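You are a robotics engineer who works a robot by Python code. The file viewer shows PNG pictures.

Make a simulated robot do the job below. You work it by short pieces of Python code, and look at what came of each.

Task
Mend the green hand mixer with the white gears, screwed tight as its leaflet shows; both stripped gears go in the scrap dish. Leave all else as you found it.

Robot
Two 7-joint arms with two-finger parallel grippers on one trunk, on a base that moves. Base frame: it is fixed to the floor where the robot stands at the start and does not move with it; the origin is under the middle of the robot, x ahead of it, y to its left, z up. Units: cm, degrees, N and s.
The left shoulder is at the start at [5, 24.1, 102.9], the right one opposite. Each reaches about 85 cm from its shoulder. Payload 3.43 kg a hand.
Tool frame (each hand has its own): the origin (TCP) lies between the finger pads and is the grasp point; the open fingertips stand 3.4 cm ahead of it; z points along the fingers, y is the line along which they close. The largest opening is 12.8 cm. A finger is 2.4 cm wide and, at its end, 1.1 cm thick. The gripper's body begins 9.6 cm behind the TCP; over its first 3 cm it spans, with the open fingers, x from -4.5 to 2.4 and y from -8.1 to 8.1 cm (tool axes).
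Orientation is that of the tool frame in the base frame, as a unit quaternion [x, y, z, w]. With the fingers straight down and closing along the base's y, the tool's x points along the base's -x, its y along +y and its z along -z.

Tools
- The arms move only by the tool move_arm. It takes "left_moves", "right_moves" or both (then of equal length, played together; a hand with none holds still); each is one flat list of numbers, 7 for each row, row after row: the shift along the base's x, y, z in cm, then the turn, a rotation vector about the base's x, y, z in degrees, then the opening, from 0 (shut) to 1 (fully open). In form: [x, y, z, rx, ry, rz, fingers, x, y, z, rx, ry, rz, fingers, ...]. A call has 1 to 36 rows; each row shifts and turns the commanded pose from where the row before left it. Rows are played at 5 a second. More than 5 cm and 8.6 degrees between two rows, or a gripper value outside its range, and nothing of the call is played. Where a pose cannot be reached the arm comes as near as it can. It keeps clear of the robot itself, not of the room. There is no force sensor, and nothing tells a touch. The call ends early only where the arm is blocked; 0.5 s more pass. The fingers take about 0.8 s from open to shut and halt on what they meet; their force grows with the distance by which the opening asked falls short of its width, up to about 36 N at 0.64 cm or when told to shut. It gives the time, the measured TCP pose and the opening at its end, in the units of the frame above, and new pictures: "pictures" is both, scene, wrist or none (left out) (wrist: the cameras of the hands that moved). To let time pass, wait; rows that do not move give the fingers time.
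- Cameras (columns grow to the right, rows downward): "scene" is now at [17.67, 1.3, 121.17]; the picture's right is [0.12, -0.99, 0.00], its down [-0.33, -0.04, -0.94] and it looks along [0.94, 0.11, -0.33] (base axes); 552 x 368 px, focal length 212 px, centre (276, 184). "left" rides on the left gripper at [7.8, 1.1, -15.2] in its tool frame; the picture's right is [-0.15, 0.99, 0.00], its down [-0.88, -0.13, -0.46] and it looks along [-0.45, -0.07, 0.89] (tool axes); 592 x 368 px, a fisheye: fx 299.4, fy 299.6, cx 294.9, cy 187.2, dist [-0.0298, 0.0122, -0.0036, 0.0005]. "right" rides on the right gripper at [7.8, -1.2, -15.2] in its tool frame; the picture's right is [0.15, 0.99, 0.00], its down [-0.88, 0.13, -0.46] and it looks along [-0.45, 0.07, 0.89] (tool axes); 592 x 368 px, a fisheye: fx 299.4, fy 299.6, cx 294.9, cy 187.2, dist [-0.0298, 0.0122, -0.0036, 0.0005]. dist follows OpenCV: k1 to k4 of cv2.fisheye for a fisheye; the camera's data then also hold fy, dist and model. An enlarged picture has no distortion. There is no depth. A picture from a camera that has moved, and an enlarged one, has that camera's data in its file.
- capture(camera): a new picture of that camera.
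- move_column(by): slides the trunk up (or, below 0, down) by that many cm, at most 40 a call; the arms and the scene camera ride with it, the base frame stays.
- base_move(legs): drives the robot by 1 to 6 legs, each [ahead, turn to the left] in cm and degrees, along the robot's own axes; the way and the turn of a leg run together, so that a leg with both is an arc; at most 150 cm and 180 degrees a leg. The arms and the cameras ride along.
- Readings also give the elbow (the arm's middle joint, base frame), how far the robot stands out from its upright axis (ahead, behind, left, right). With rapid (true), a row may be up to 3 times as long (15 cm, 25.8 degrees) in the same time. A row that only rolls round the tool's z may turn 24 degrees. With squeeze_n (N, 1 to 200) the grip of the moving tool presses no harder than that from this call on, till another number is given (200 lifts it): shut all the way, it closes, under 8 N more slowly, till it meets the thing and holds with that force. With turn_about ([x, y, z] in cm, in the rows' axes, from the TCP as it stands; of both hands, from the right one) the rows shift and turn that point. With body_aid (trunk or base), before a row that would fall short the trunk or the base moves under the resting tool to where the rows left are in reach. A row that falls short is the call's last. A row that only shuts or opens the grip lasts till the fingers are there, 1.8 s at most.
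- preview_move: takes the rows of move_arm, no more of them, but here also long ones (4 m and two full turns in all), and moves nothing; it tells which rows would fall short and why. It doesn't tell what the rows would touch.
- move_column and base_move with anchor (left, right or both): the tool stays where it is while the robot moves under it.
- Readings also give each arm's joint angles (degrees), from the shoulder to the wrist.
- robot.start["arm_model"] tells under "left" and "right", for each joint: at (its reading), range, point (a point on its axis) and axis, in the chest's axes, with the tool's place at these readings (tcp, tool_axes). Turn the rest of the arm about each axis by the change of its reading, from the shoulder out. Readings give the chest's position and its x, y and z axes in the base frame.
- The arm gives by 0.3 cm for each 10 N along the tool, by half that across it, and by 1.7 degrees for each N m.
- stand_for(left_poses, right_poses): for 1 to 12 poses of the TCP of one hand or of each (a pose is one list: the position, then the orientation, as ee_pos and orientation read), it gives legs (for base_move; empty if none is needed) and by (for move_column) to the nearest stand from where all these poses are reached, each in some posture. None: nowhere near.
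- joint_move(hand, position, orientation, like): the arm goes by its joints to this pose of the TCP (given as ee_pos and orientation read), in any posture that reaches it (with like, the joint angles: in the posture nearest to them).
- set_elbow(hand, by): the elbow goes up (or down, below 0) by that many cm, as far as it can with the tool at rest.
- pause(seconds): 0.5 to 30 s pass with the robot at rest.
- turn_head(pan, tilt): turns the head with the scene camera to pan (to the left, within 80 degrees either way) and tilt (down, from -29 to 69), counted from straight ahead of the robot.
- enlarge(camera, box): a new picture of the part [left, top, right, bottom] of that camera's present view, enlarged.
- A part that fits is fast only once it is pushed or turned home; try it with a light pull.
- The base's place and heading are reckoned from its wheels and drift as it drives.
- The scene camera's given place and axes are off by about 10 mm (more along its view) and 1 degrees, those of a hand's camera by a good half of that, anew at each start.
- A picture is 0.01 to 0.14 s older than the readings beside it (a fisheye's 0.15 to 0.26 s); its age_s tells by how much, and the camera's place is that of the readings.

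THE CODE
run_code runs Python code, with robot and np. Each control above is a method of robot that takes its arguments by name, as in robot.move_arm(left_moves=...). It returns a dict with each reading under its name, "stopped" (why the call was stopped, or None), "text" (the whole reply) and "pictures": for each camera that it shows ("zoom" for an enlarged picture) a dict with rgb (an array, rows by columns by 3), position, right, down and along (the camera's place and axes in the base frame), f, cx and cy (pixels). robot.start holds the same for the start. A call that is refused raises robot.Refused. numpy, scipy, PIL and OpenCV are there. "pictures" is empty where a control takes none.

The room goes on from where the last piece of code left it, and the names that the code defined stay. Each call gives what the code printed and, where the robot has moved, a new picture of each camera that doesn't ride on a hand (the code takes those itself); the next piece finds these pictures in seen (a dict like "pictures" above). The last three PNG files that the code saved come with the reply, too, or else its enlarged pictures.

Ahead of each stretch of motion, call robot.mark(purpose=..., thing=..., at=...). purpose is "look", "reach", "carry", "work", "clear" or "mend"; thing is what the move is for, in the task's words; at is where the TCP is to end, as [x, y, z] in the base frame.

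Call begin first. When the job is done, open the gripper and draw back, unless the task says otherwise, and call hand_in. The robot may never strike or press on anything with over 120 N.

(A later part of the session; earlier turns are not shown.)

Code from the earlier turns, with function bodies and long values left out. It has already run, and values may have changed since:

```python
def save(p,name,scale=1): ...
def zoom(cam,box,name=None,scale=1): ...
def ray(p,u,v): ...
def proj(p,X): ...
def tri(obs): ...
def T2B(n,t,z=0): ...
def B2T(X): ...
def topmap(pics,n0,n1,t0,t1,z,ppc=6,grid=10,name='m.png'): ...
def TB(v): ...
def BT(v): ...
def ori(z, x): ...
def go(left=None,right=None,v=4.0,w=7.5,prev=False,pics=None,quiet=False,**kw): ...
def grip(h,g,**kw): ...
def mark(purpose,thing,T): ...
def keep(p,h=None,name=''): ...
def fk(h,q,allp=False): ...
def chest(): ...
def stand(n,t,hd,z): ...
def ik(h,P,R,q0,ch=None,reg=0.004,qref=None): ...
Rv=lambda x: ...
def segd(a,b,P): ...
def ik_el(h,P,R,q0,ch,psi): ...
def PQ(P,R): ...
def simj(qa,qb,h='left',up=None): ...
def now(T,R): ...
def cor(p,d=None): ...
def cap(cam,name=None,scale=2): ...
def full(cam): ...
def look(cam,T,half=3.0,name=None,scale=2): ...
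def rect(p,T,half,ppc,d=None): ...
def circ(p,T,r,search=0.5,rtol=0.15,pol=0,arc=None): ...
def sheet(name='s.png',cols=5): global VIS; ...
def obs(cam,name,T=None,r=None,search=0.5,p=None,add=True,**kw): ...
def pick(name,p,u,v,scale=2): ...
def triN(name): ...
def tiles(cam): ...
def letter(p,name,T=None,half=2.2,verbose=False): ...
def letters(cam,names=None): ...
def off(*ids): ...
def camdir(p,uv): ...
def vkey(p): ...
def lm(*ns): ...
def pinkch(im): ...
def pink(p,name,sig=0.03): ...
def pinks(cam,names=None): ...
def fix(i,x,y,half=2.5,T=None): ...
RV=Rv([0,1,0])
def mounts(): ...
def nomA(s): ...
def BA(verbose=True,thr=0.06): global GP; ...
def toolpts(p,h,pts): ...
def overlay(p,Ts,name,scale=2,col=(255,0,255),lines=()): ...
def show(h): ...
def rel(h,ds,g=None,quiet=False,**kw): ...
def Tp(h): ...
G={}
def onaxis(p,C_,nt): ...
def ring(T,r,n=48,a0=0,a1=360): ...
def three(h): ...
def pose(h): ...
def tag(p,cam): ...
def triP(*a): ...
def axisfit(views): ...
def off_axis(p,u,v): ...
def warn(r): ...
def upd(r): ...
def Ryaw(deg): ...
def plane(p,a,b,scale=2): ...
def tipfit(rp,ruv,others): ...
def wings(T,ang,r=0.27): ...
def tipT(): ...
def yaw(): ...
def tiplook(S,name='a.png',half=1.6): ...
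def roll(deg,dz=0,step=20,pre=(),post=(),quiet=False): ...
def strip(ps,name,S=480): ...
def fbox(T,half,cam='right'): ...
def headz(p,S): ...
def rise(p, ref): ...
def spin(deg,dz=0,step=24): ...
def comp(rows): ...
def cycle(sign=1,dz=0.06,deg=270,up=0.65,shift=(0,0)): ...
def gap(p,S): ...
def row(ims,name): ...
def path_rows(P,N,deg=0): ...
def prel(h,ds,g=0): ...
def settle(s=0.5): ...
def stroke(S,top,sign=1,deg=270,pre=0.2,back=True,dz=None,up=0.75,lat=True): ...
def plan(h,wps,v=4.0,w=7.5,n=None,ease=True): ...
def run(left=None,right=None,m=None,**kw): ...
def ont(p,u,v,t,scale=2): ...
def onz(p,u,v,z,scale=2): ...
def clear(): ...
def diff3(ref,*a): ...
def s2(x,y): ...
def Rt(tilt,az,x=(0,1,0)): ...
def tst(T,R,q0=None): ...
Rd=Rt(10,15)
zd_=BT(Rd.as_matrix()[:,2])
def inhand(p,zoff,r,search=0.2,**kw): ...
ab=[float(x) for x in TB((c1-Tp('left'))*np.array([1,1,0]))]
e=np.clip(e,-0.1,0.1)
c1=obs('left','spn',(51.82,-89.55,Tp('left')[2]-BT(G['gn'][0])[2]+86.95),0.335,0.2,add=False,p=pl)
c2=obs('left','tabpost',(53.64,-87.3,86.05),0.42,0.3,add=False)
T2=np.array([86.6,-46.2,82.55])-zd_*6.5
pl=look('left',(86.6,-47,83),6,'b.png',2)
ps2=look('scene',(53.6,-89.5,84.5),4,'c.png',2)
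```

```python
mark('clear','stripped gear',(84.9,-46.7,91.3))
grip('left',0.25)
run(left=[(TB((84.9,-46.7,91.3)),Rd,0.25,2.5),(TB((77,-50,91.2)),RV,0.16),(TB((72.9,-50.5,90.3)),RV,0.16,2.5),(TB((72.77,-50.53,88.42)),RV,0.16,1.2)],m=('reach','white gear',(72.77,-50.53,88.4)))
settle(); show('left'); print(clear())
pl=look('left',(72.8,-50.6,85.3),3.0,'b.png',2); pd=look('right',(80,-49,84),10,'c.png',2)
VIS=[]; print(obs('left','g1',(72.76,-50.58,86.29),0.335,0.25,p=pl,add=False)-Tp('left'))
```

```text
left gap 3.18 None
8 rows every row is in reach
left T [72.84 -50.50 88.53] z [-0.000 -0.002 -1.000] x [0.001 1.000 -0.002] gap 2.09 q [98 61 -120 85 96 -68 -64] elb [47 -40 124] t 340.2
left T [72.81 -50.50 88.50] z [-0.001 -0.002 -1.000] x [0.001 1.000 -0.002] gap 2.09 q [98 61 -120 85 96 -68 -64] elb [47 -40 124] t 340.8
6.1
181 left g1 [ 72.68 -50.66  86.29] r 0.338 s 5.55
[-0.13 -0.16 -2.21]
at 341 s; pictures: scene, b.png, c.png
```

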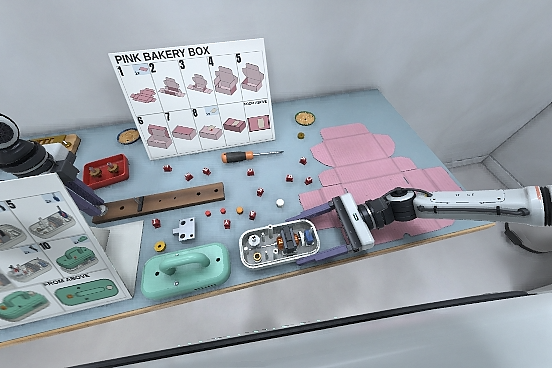

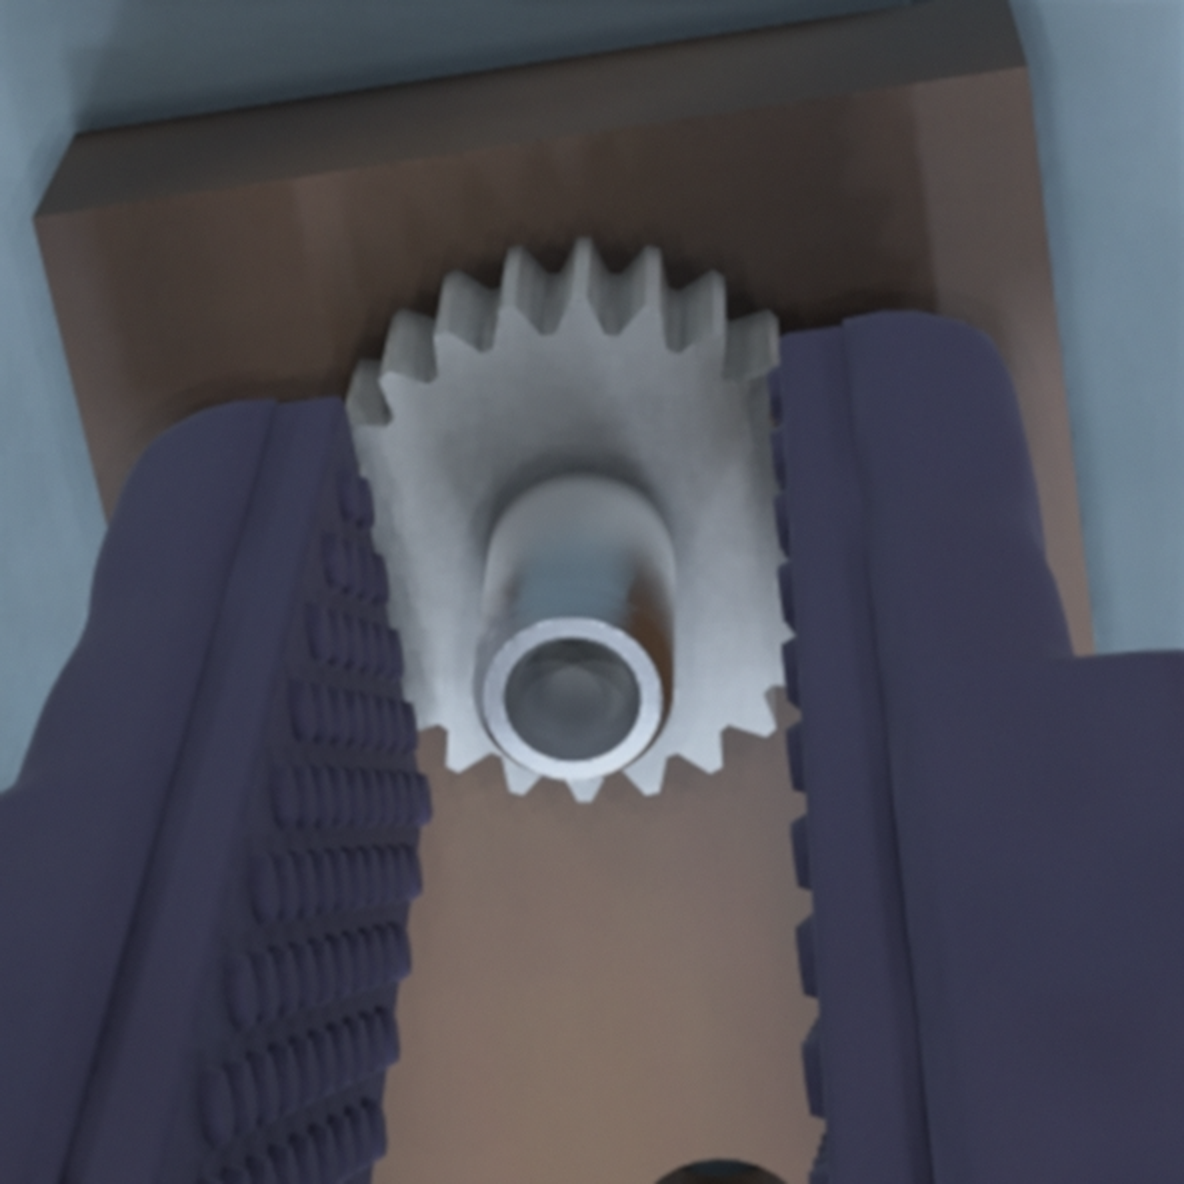

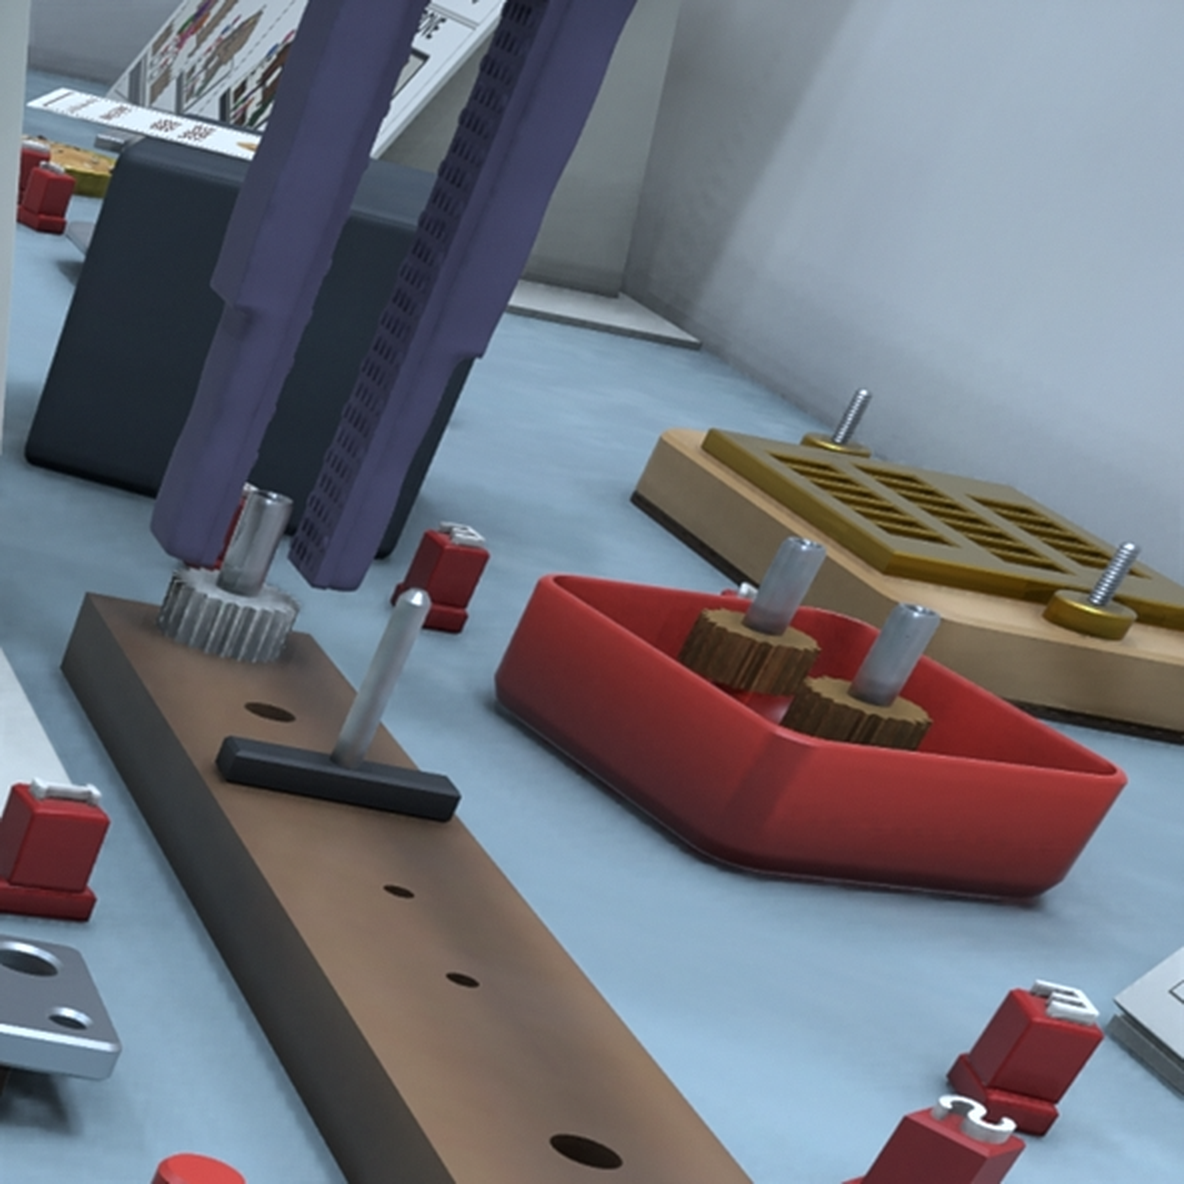

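```python
rel('left',[(-0.08,-0.08,-0.08)],quiet=True)
grip('left',0.0); G['ng1']=pose('left'); show('left')
mark('carry','white gear',(51.85,-89.55,89.1))
rel('left',[(0,0,0.2),(0,0,0.4),(0,0,0.5),(0,0,0.5),(0.1,0,0.4)]); 
pl=look('left',(72.8,-50.6,86.5),3.0,'b.png',2); pr=look('right',(72.8,-50.6,86),3,'a.png',2)
zo=BT(G['ng1'][0])[2]-86.29; VIS=[]; o1=inhand(pl,zo,0.335); print(o1)
```

```text
left gap 0.89 None
left T [72.84 -50.57 88.45] z [-0.001 -0.002 -1.000] x [0.002 1.000 -0.002] gap 0.89 q [98 61 -120 86 96 -67 -64] elb [47 -40 123] t 342.3
left T [72.82 -50.62 90.43] z [-0.000 -0.002 -1.000] x [0.000 1.000 -0.002] gap 0.89 q [101 62 -121 86 97 -70 -64] elb [47 -40 124] t 343.7
181 left x [ 72.77 -50.72  88.27] r 0.331 s 3.73
[-0.04 -0.09 -2.16]
at 344 s; pictures: scene, b.png, a.png
```

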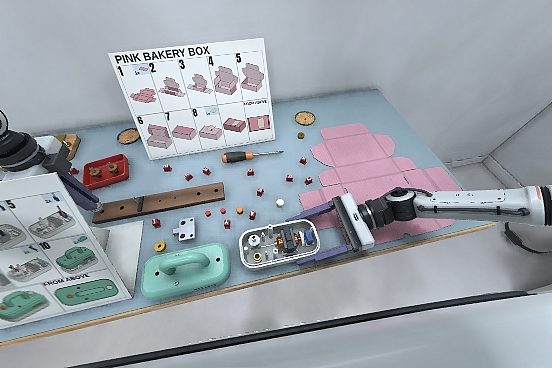

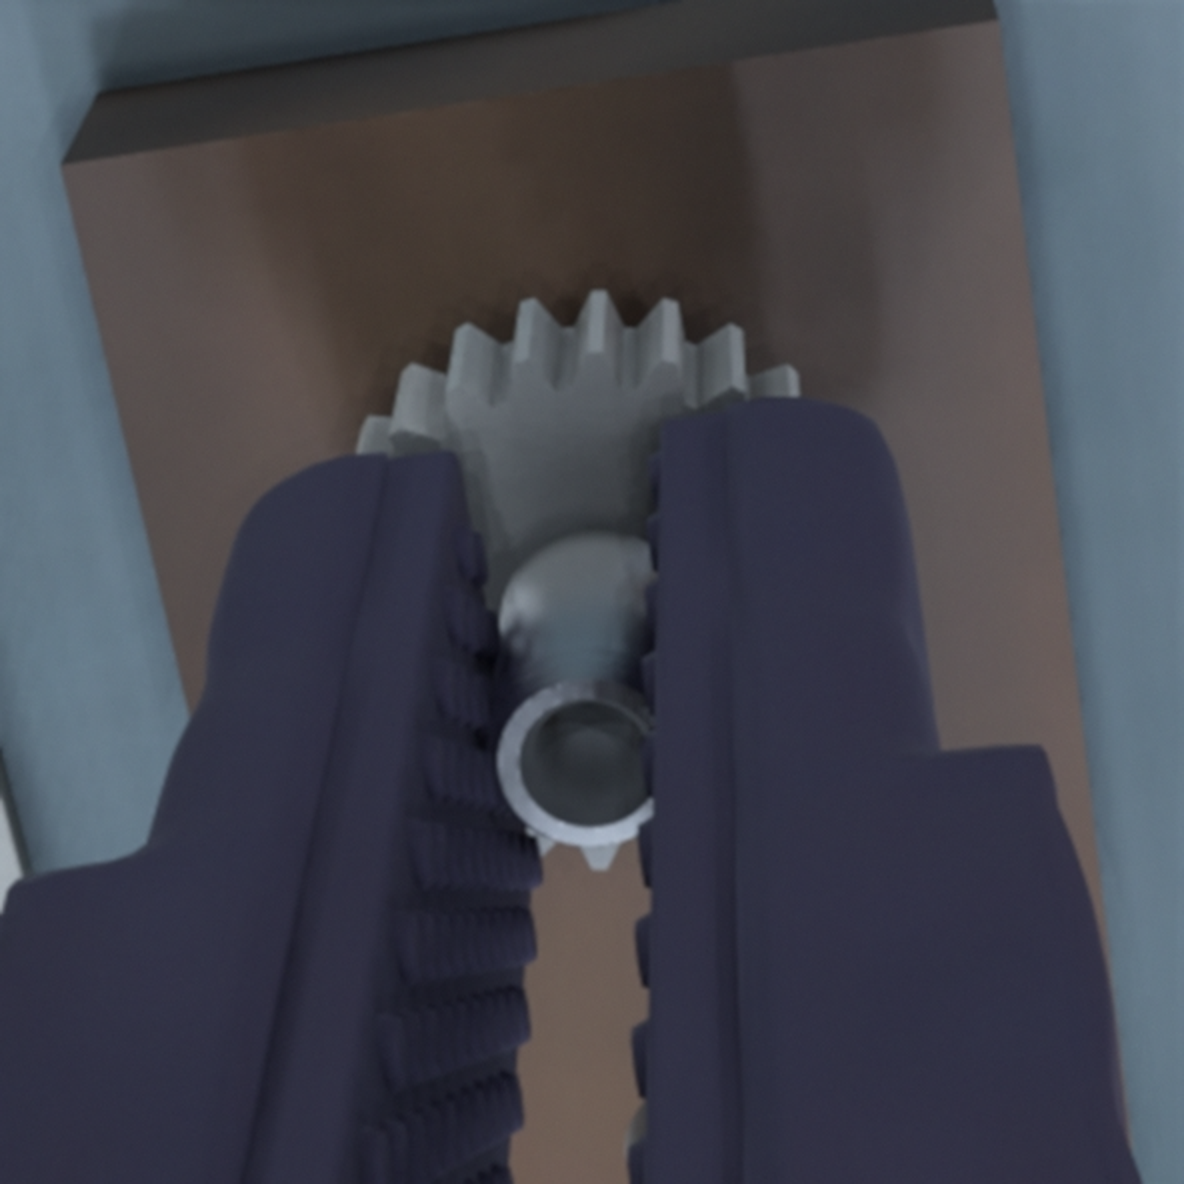

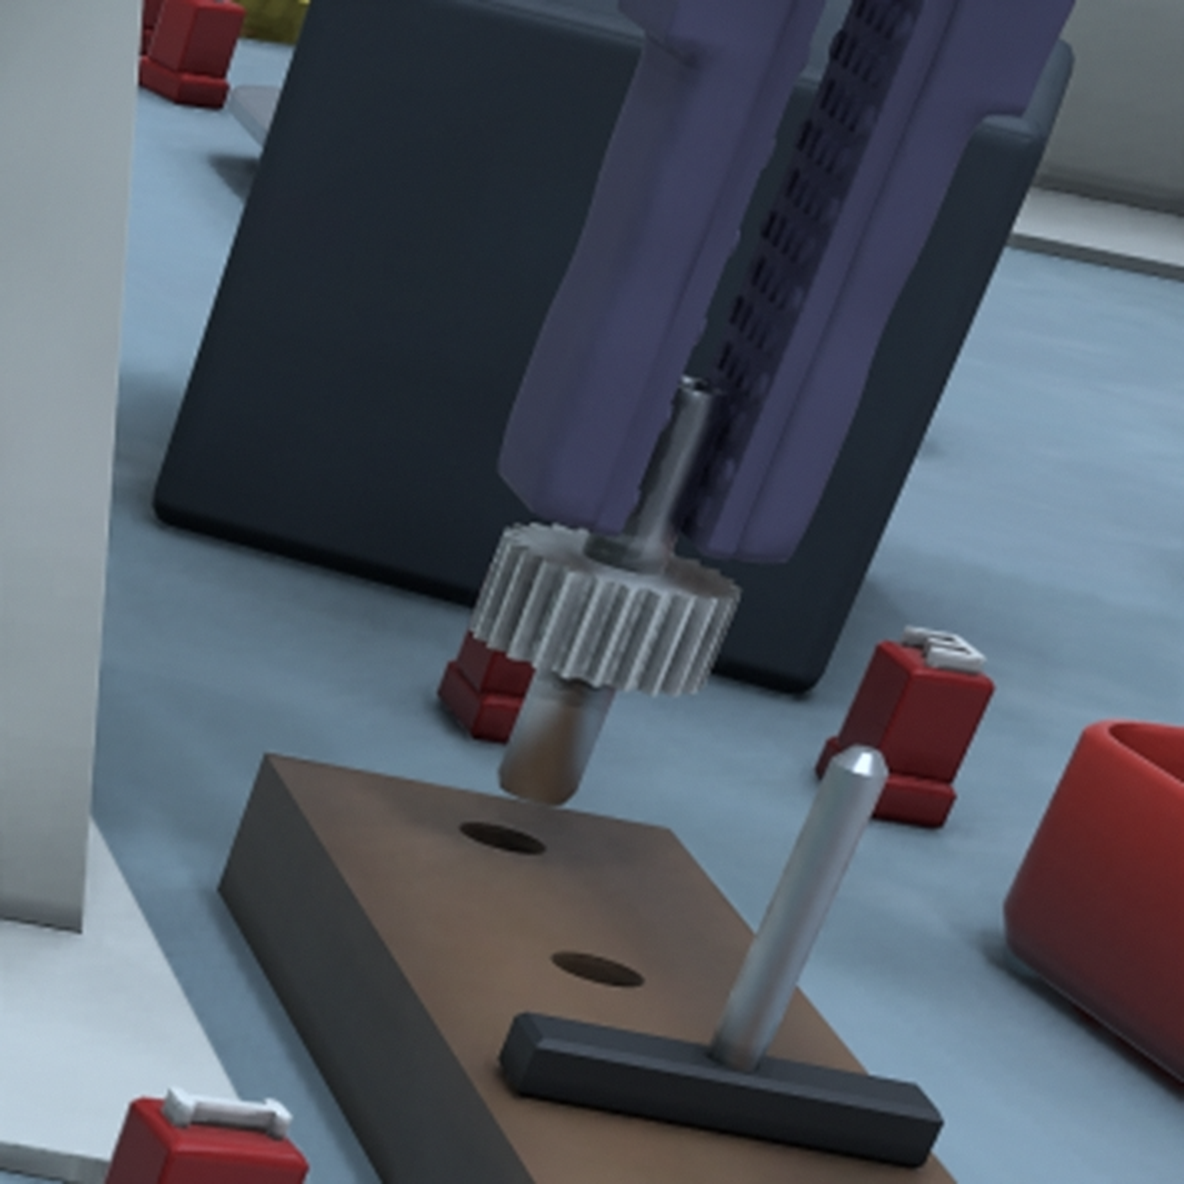

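```python
tx,ty=51.84-o1[0],-89.57-o1[1]
run(left=[(TB((76,-52.5,92)),RV,None,3.0),(TB((76.2,-64,94.5)),RV,None),(TB((54,-88,95.3)),RV,None),(TB((tx,ty,93.7)),RV,None,2.2),(TB((tx,ty,91.05)),RV,None,1.3)],m=('carry','white gear',(tx,ty,89.1)))
settle(); show('left')
pl=look('left',(51.8,-89.5,85.3),3.0,'b.png',2); pr=look('right',(52.3,-89.5,85.5),2.6,'a.png',2)
VIS=[]; c1=obs('left','bossfoot',(51.8,-89.6,82.45),1.118,0.2,p=pl,add=False,arc=(110,250),rtol=0.01); c2=obs('left','tabpost',(53.64,-87.3,86.05),0.42,0.3,add=False)
print('gear axis',(Tp('left')+o1)[:2],'seat',c2[:2]+np.array([-1.85,-2.26])); sheet('c.png')
```

```text
17 rows every row is in reach
left T [52.06 -89.29 90.92] z [-0.000 -0.002 -1.000] x [0.002 1.000 -0.002] gap 0.89 q [101 11 -115 119 88 -65 20] elb [59 -63 128] t 347.7
left T [52.08 -89.29 90.92] z [-0.001 -0.002 -1.000] x [0.001 1.000 -0.002] gap 0.89 q [101 11 -115 119 88 -65 20] elb [60 -63 128] t 348.6
181 left bossfoot [ 51.82 -89.57  82.45] r 1.12 s 3.72
181 left tabpost [ 53.67 -87.25  86.05] r 0.4 s 3.96
gear axis [ 52.04 -89.39] seat [ 51.82 -89.51]
at 349 s; pictures: scene, b.png, a.png, c.png
```

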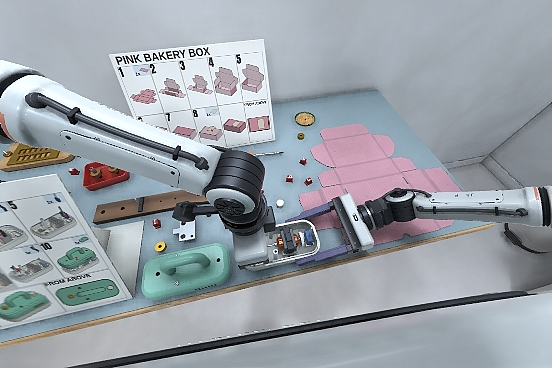

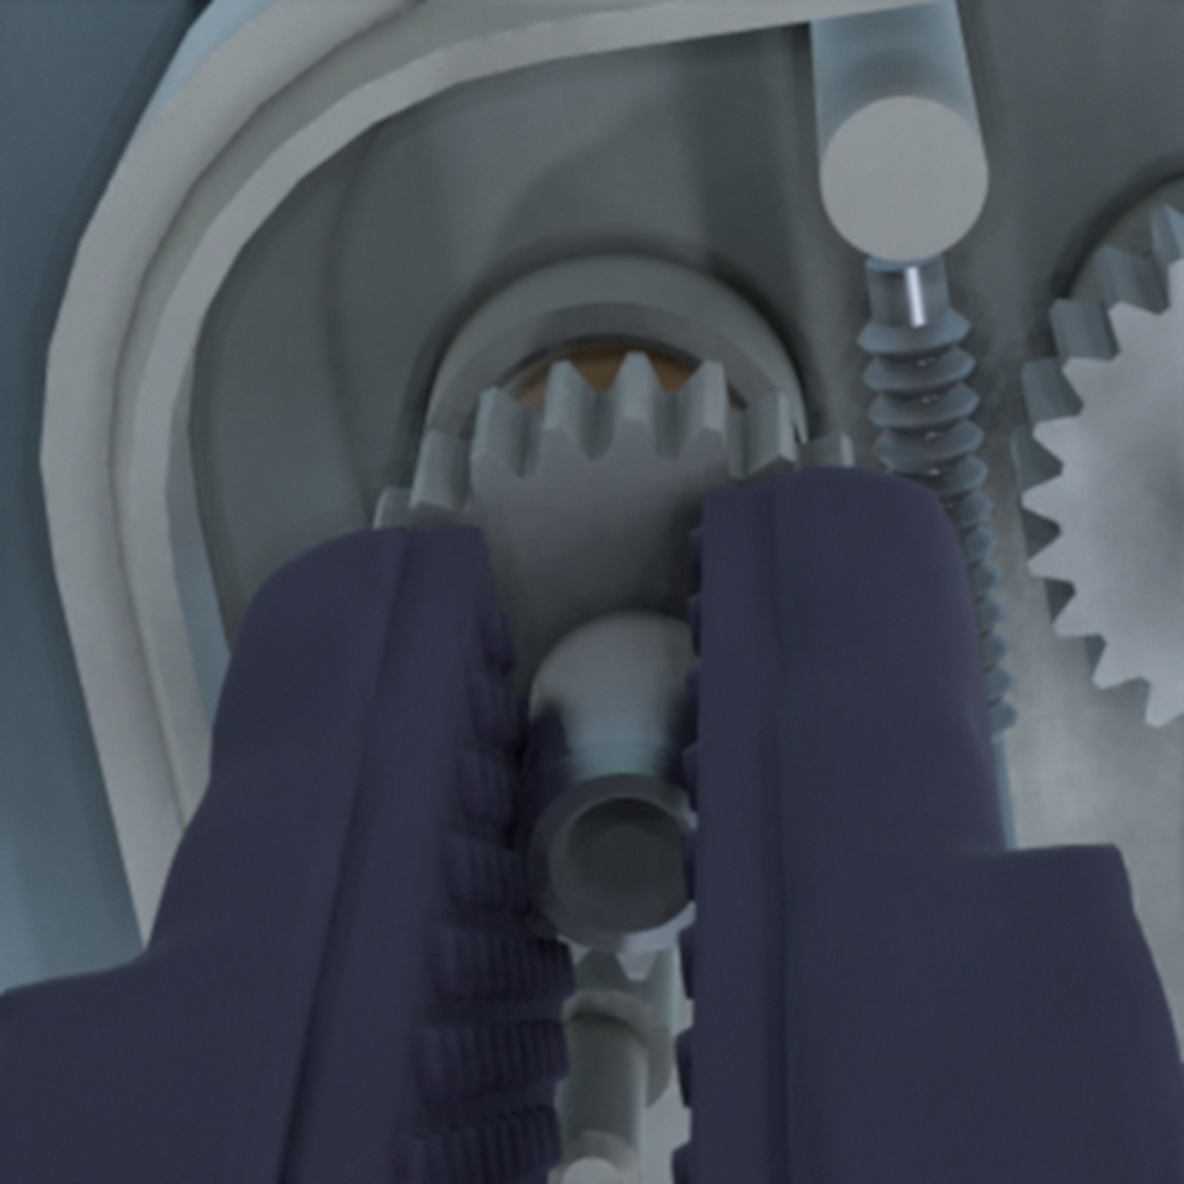

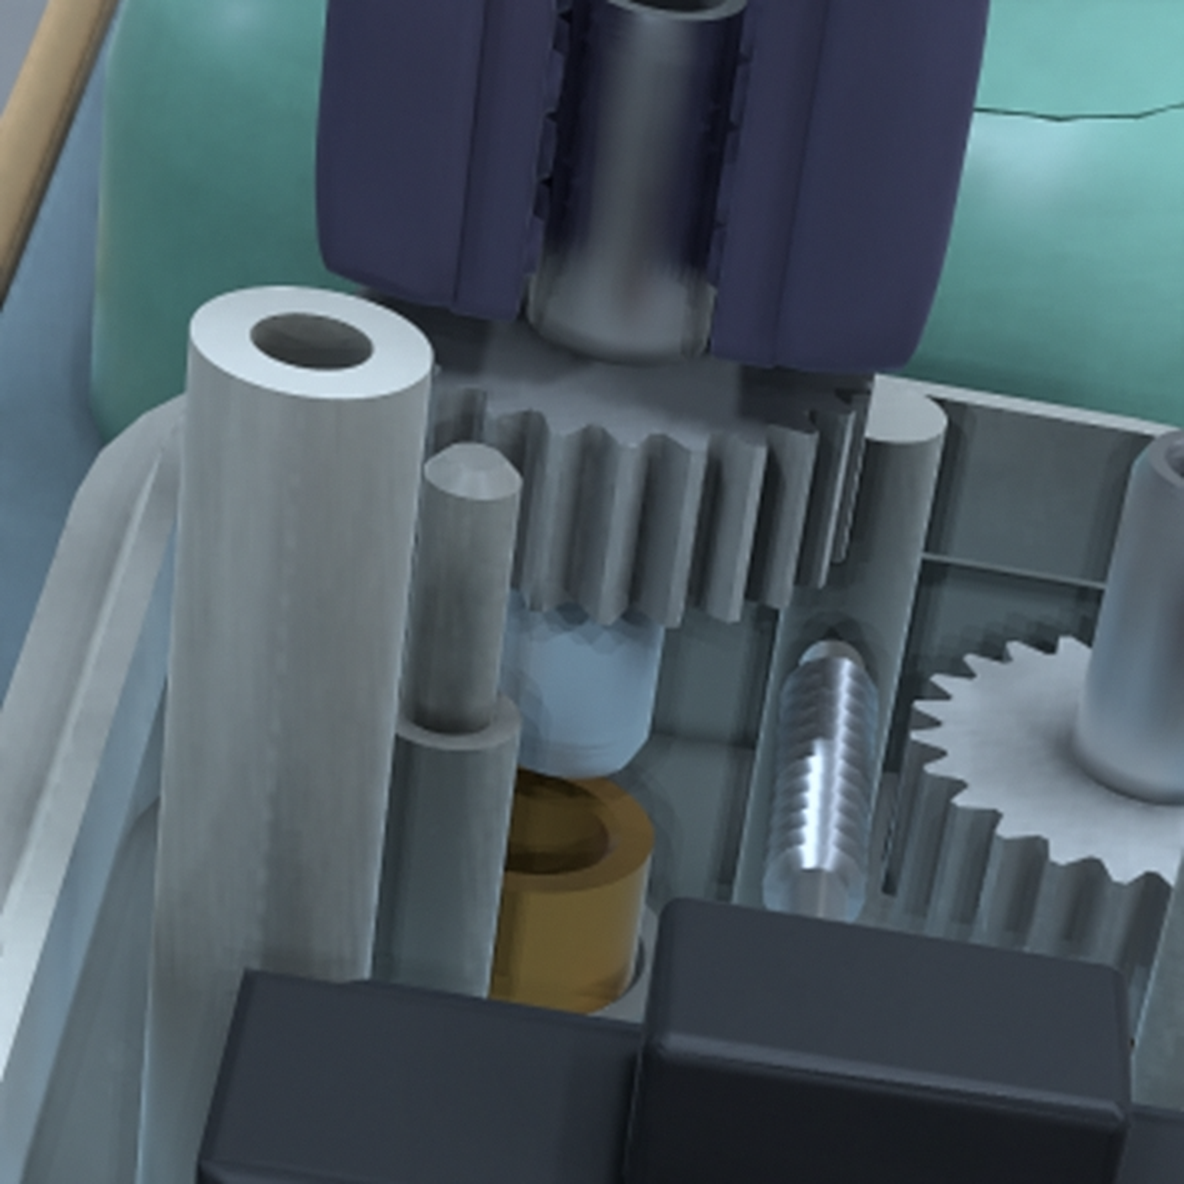

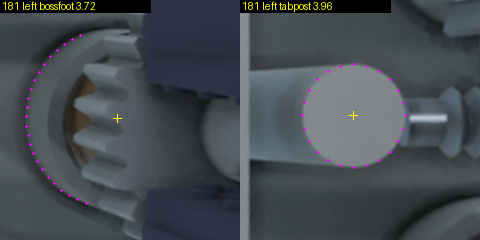

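```python
mark('work','white gear',(51.88,-89.45,89.1))
rel('left',[(-0.19,-0.15,-0.1),(0,0,0)],quiet=True); settle(); show('left')
c2=obs('left','tabpost',(53.64,-87.3,86.05),0.42,0.3,add=False); e=(c2[:2]+np.array([-1.83,-2.28]))-(Tp('left')+o1)[:2]; print('left to go',e)
if np.linalg.norm(e)<0.13:
    z=Tp('left')[2]; dz=(86.95+zo)-z-0.03
    rel('left',[(e[0],e[1],-0.05),(0,0,-0.25),(0,0,-0.35)]+[(0,0,(dz+0.65)/3)]*3,quiet=True); settle(); show('left')
pl=look('left',(51.8,-89.5,85.3),3.0,'b.png',2); pr=look('right',(53.3,-89.5,85.5),3.2,'a.png',2)
print(inhand(pl,zo,0.335)); c2=obs('left','tabpost',(53.64,-87.3,86.05),0.42,0.3,add=False); e=(c2[:2]+np.array([-1.85,-2.26]))-(Tp('left')+o1)[:2]; print('off',e)
```

```text
left T [51.94 -89.51 90.81] z [-0.002 -0.002 -1.000] x [0.002 1.000 -0.002] gap 0.89 q [100 11 -115 119 88 -65 20] elb [59 -63 127] t 349.6
181 left tabpost [ 53.67 -87.32  86.05] r 0.401 s 4.19
left to go [-0.05  0.01]
left T [51.80 -89.60 89.11] z [-0.001 -0.002 -1.000] x [0.002 1.000 -0.002] gap 0.89 q [98 10 -117 118 86 -64 21] elb [60 -64 126] t 351.8
181 left x [ 51.75 -89.7   86.95] r 0.331 s 2.37
[-0.04 -0.1  -2.16]
181 left tabpost [ 53.7  -87.34  86.05] r 0.401 s 4.29
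off [0.09 0.09]
at 352 s; pictures: scene, b.png, a.png
```

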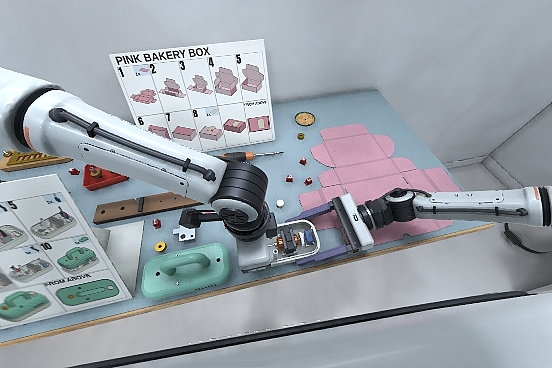

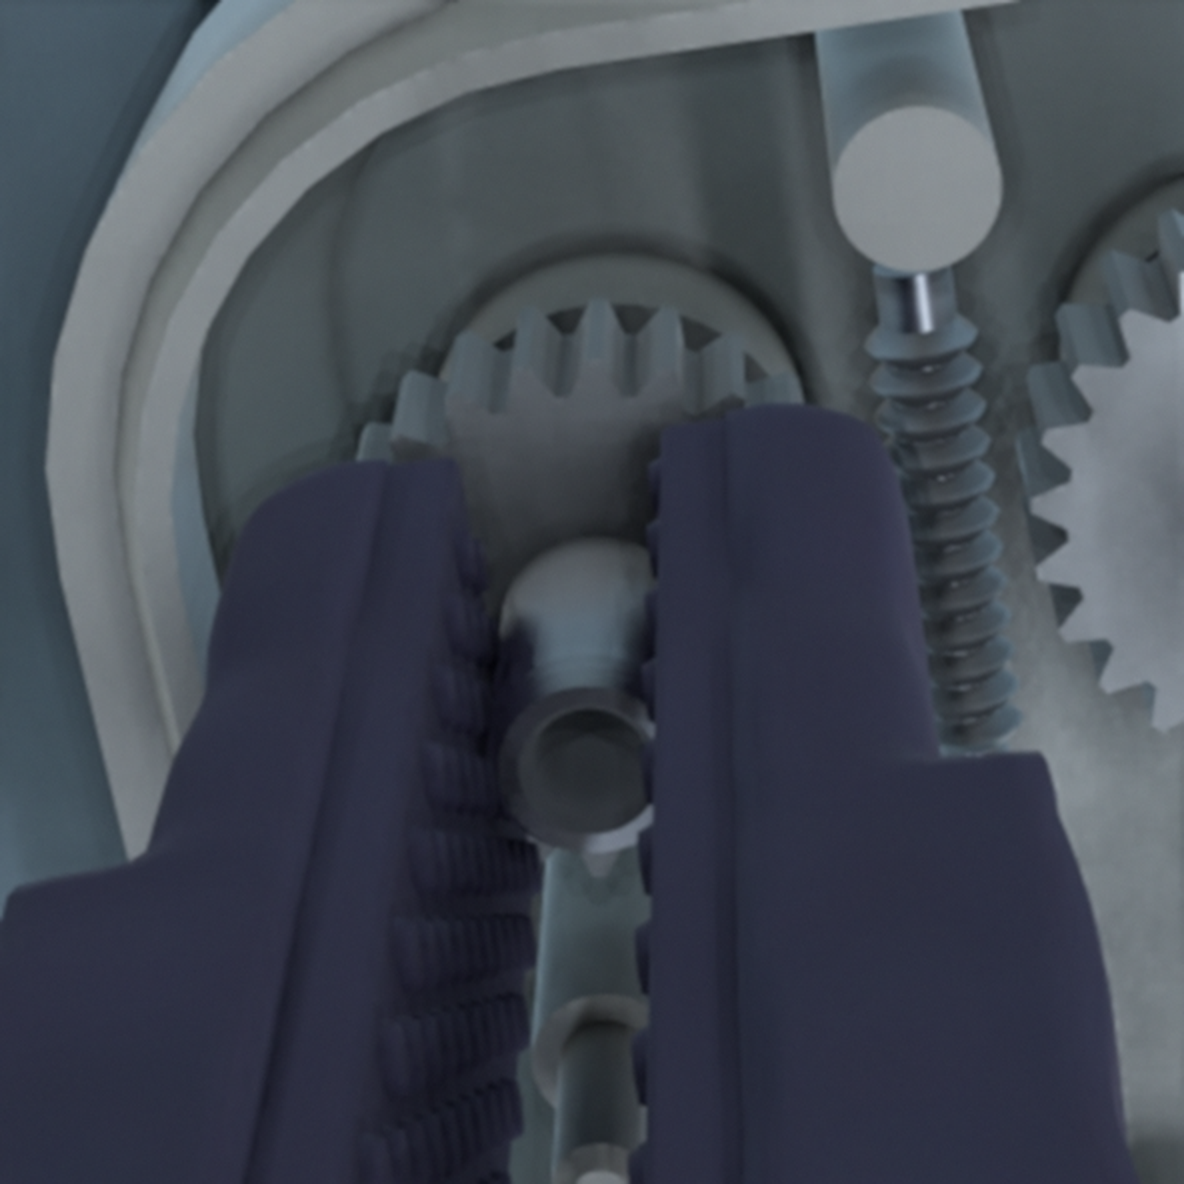

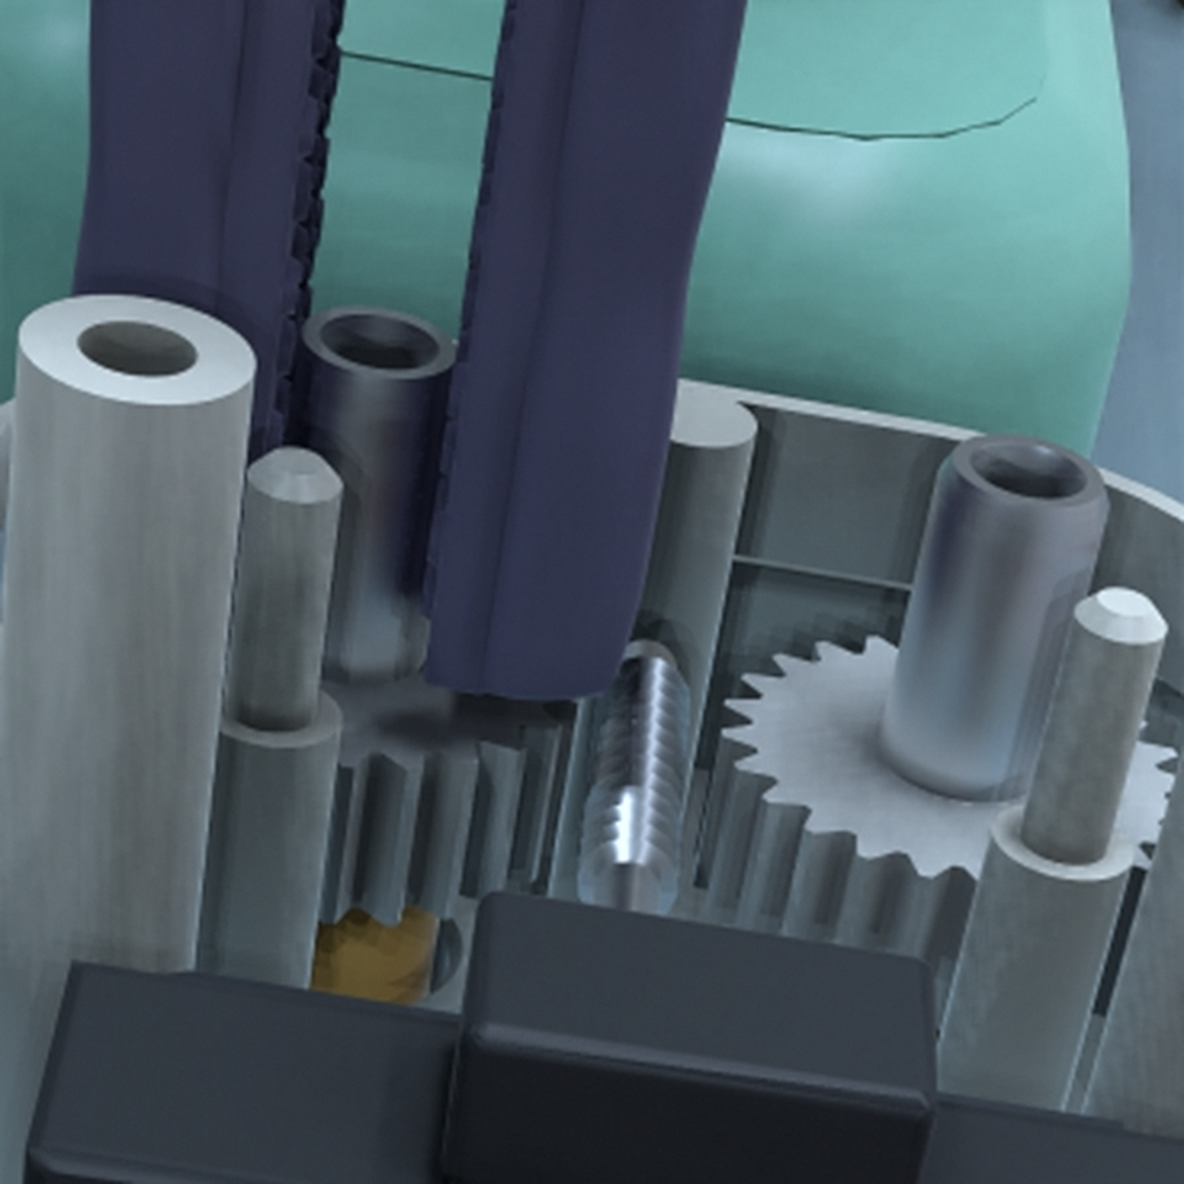

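```python
rel('left',[(0.08,0.08,-0.03)],quiet=True)
mark('clear','white gear',(51.9,-89.5,91.5))
grip('left',0.15)
Tk=BT(G['pl_park'][0])
run(left=[(TB((51.9,-89.5,91.3)),RV,0.15,1.8),(TB((57,-86.5,92.6)),RV,0.3),(TB((62.6,-74.5,90.5)),RV,0.54),(TB((62.9,-72.88,88.4)),RV,0.54,2.0),(TB((62.9,-72.88,85.95)),RV,0.54,1.4)],m=('reach','metal plate',(62.9,-72.88,85.95)))
settle(); show('left')
pl=look('left',(62.9,-72.8,83.3),5,'b.png',2); ps=look('scene',(53.6,-90,85.5),4.5,'a.png',2); ps2=look('scene',(53.6,-101,85.5),4.5,'c.png',2)
VIS=[]
for nm,T in (('spn',(51.8,-89.55,86.95)),('spf',(55.5,-89.55,86.95))): obs('scene',nm,T,0.335,0.25,add=False,p=ps)
obs('scene','pn',add=False); obs('scene','pf',add=False); obs('scene','tab',(53.64,-87.3,86.05),0.4,0.25,add=False)
hs=[obs('left','hole',T,0.65,0.3,add=False,rtol=0.05,p=pl) for T in [(61.05,-71.95,83.33),(64.75,-71.95,83.33)]]+[obs('left','hole',T,0.39,0.3,add=False,rtol=0.05,p=pl) for T in [(60.7,-74.15,83.33),(65.1,-74.15,83.33)]]
```

```text
left gap 1.86 None
11 rows every row is in reach
left T [62.79 -72.79 85.91] z [0.001 0.005 -1.000] x [0.000 1.000 0.005] gap 6.94 q [99 40 -126 113 84 -60 -14] elb [55 -48 125] t 355.6
left T [62.79 -72.79 85.93] z [0.001 0.004 -1.000] x [0.001 1.000 0.004] gap 6.94 q [99 40 -126 113 84 -60 -14] elb [55 -48 124] t 356.8
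181 scene spn [ 51.82 -89.49  86.95] r 0.332 s 6.93
181 scene spf [ 55.52 -89.52  86.95] r 0.33 s 6.87
181 scene pn [ 50.79 -93.8   88.69] r 0.554 s 7.05
181 scene pf [ 56.61 -93.8   88.69] r 0.553 s 5.54
181 scene tab [ 53.66 -87.33  86.05] r 0.402 s 5.53
181 left hole [ 60.92 -71.96  83.33] r 0.653 s 3.61
181 left hole [ 64.65 -71.96  83.33] r 0.654 s 4.03
181 left hole [ 60.56 -74.18  83.33] r 0.386 s 4.75
181 left hole [ 65.   -74.19  83.33] r 0.387 s 5.11
at 357 s; pictures: scene, b.png, a.png, c.png
```

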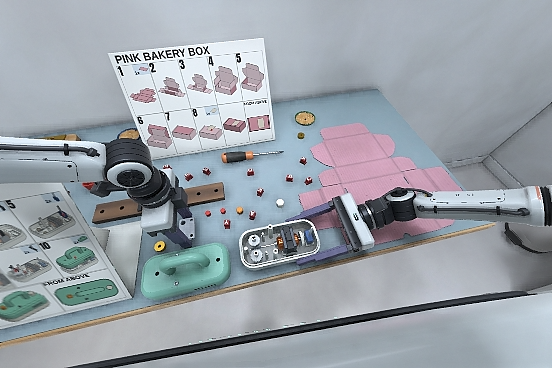

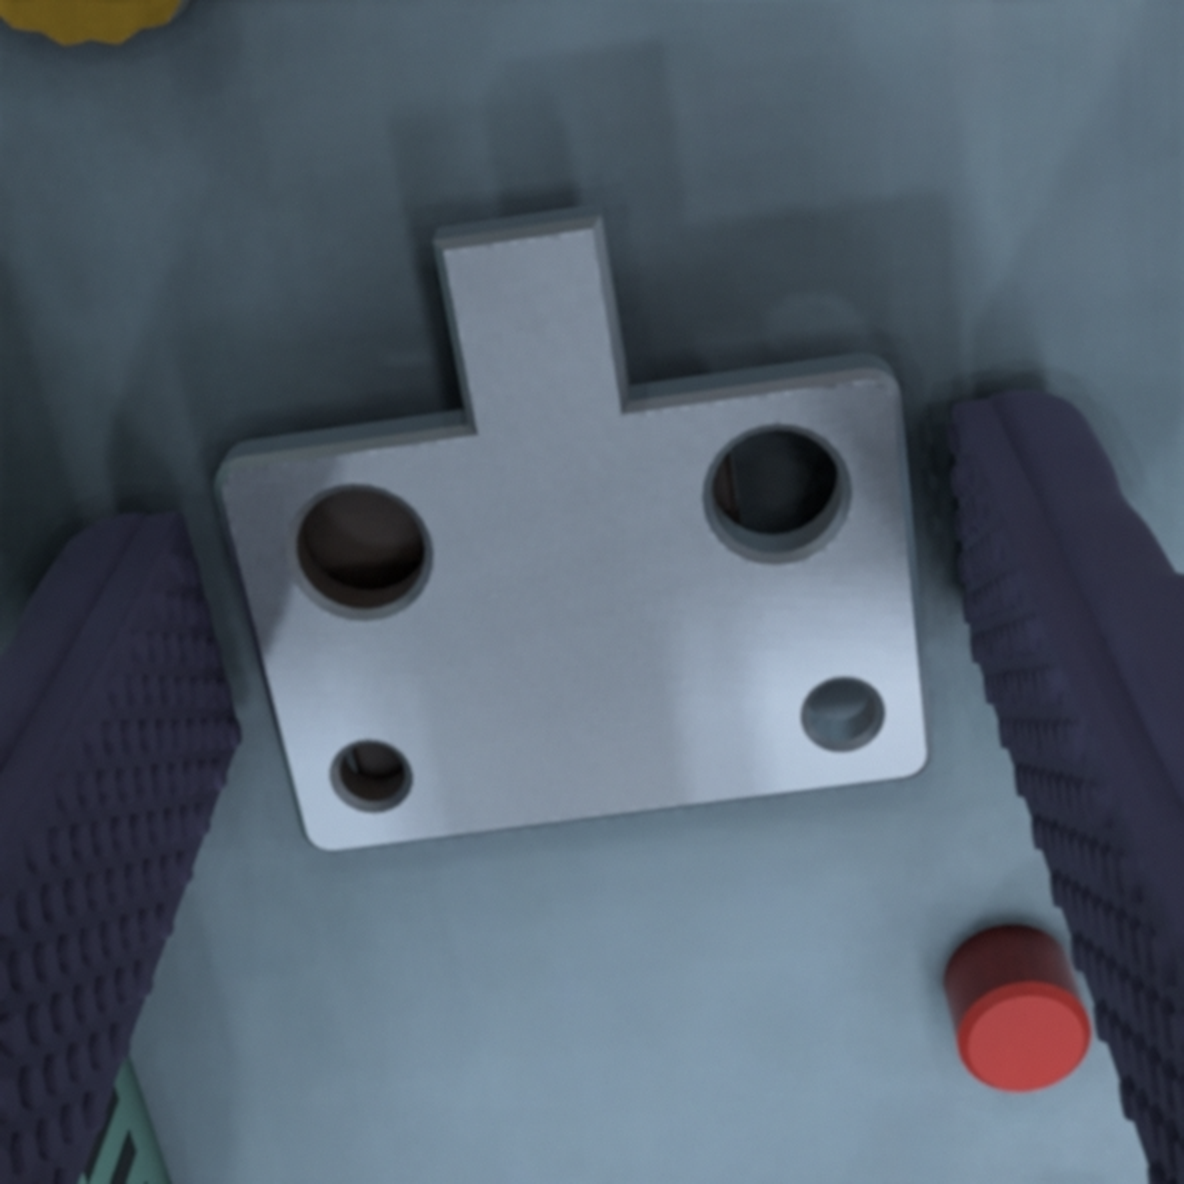

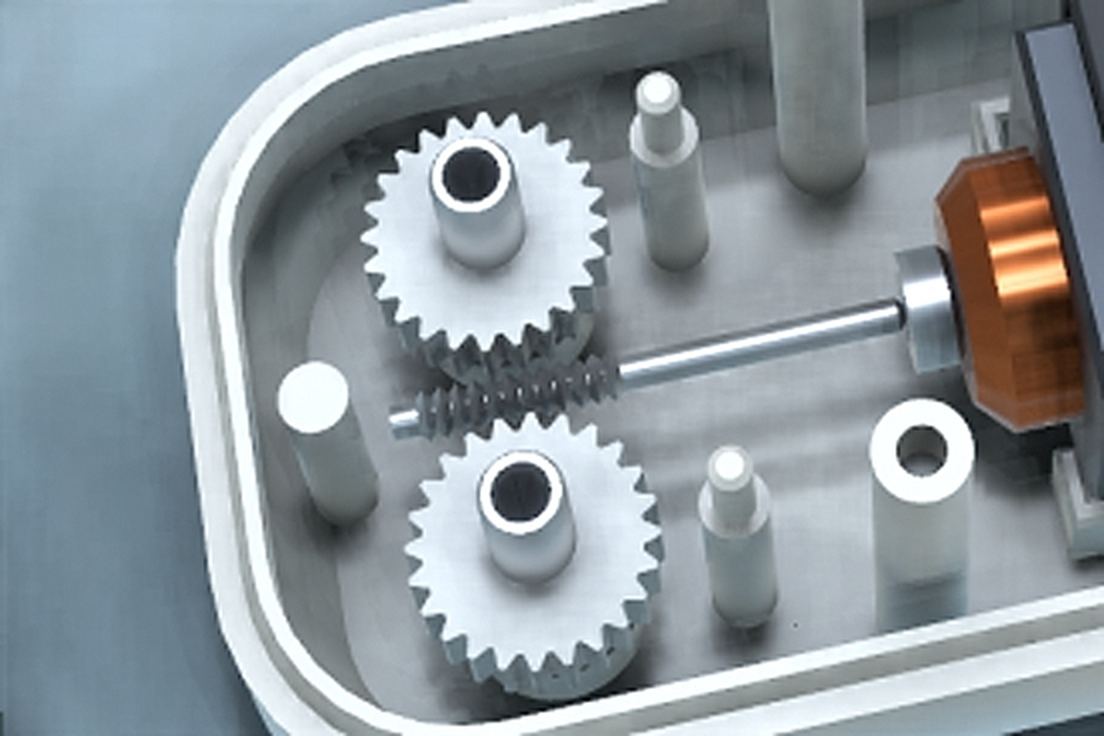

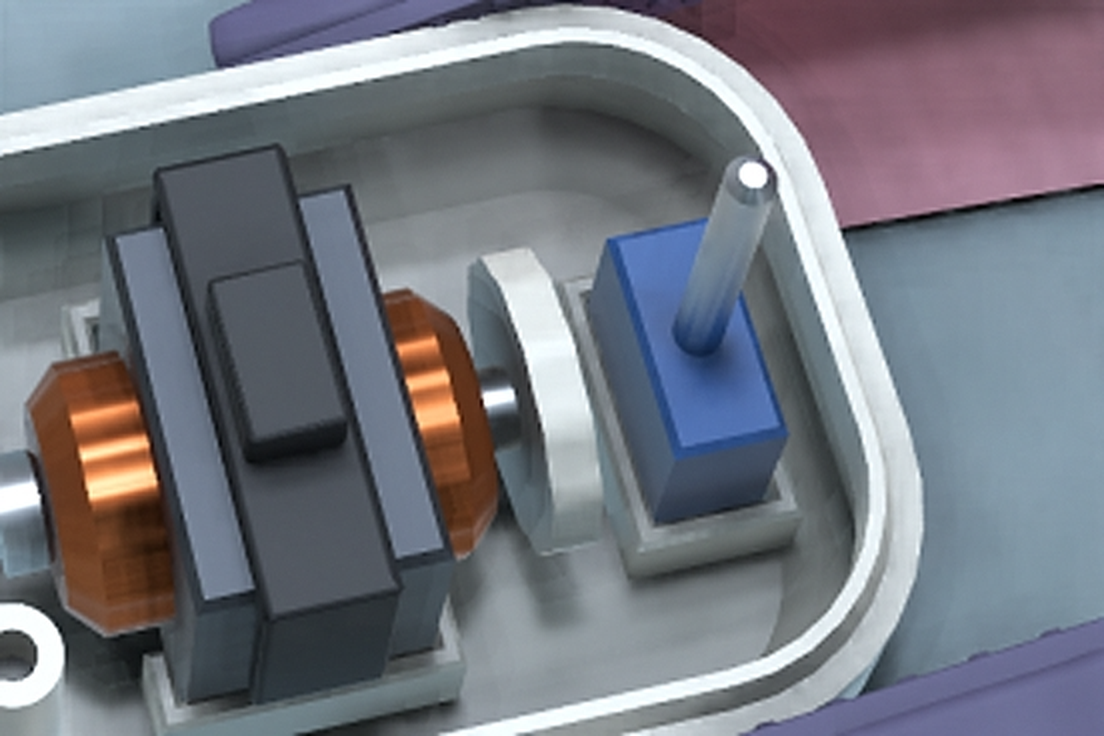

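```python
grip('left',0.0); show('left'); zo=Tp('left')[2]-83.33
def plateholes(p):
    T=Tp('left'); out=[]
    for d,r in [((-1.85,0.85),0.65),((1.85,0.85),0.65),((-2.2,-1.37),0.39),((2.2,-1.37),0.39)]:
        out.append(obs('left','hole',T+np.array([*d,-zo]),r,0.2,add=False,rtol=0.04,p=p)-T)
    return np.array(out)
VIS=[]; H=plateholes(look('left',Tp('left')-np.array([0,0,zo]),5)); oc=H.mean(0); print(H.round(3),oc)
tx,ty=53.66-oc[0],(-89.55-91.76)/2-oc[1]
run(left=[(TB((62.8,-72.9,88.0)),RV,None,1.5),(TB((61.5,-80,91.8)),RV,None),(TB((54.6,-89.5,92.7)),RV,None),(TB((tx,ty,92.0)),RV,None,1.5),(TB((tx,ty,87.75+0.5+zo)),RV,None,1.0)],m=('carry','metal plate',(tx,ty,86.55+zo)))
settle(); show('left')
pl=look('left',(53.64,-90.4,87.5),5,'b.png',2); pr=look('right',(53.64,-90.6,87.3),4,'a.png',2)
```

```text
left gap 5.86 None
left T [62.78 -72.79 85.93] z [0.001 0.004 -1.000] x [0.000 1.000 0.004] gap 5.86 q [99 40 -126 113 84 -60 -14] elb [55 -48 124] t 358.1
181 left hole [ 60.91 -71.91  83.33] r 0.588 s 3.65
181 left hole [ 64.62 -71.96  83.33] r 0.655 s 3.33
181 left hole [ 60.52 -74.19  83.33] r 0.387 s 4.56
181 left hole [ 64.97 -74.18  83.33] r 0.387 s 4.91
[[-1.87  0.88 -2.6 ]
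 [ 1.84  0.83 -2.6 ]
 [-2.26 -1.4  -2.6 ]
 [ 2.19 -1.39 -2.6 ]] [-0.02 -0.27 -2.6 ]
10 rows every row is in reach
left T [53.78 -90.27 90.74] z [-0.001 -0.004 -1.000] x [-0.001 1.000 -0.004] gap 5.86 q [100 11 -115 115 90 -65 16] elb [59 -64 127] t 360.6
left T [53.82 -90.27 90.77] z [-0.000 -0.004 -1.000] x [-0.001 1.000 -0.004] gap 5.86 q [100 11 -115 115 90 -65 16] elb [59 -63 127] t 361.1
at 361 s; pictures: scene, b.png, a.png
```

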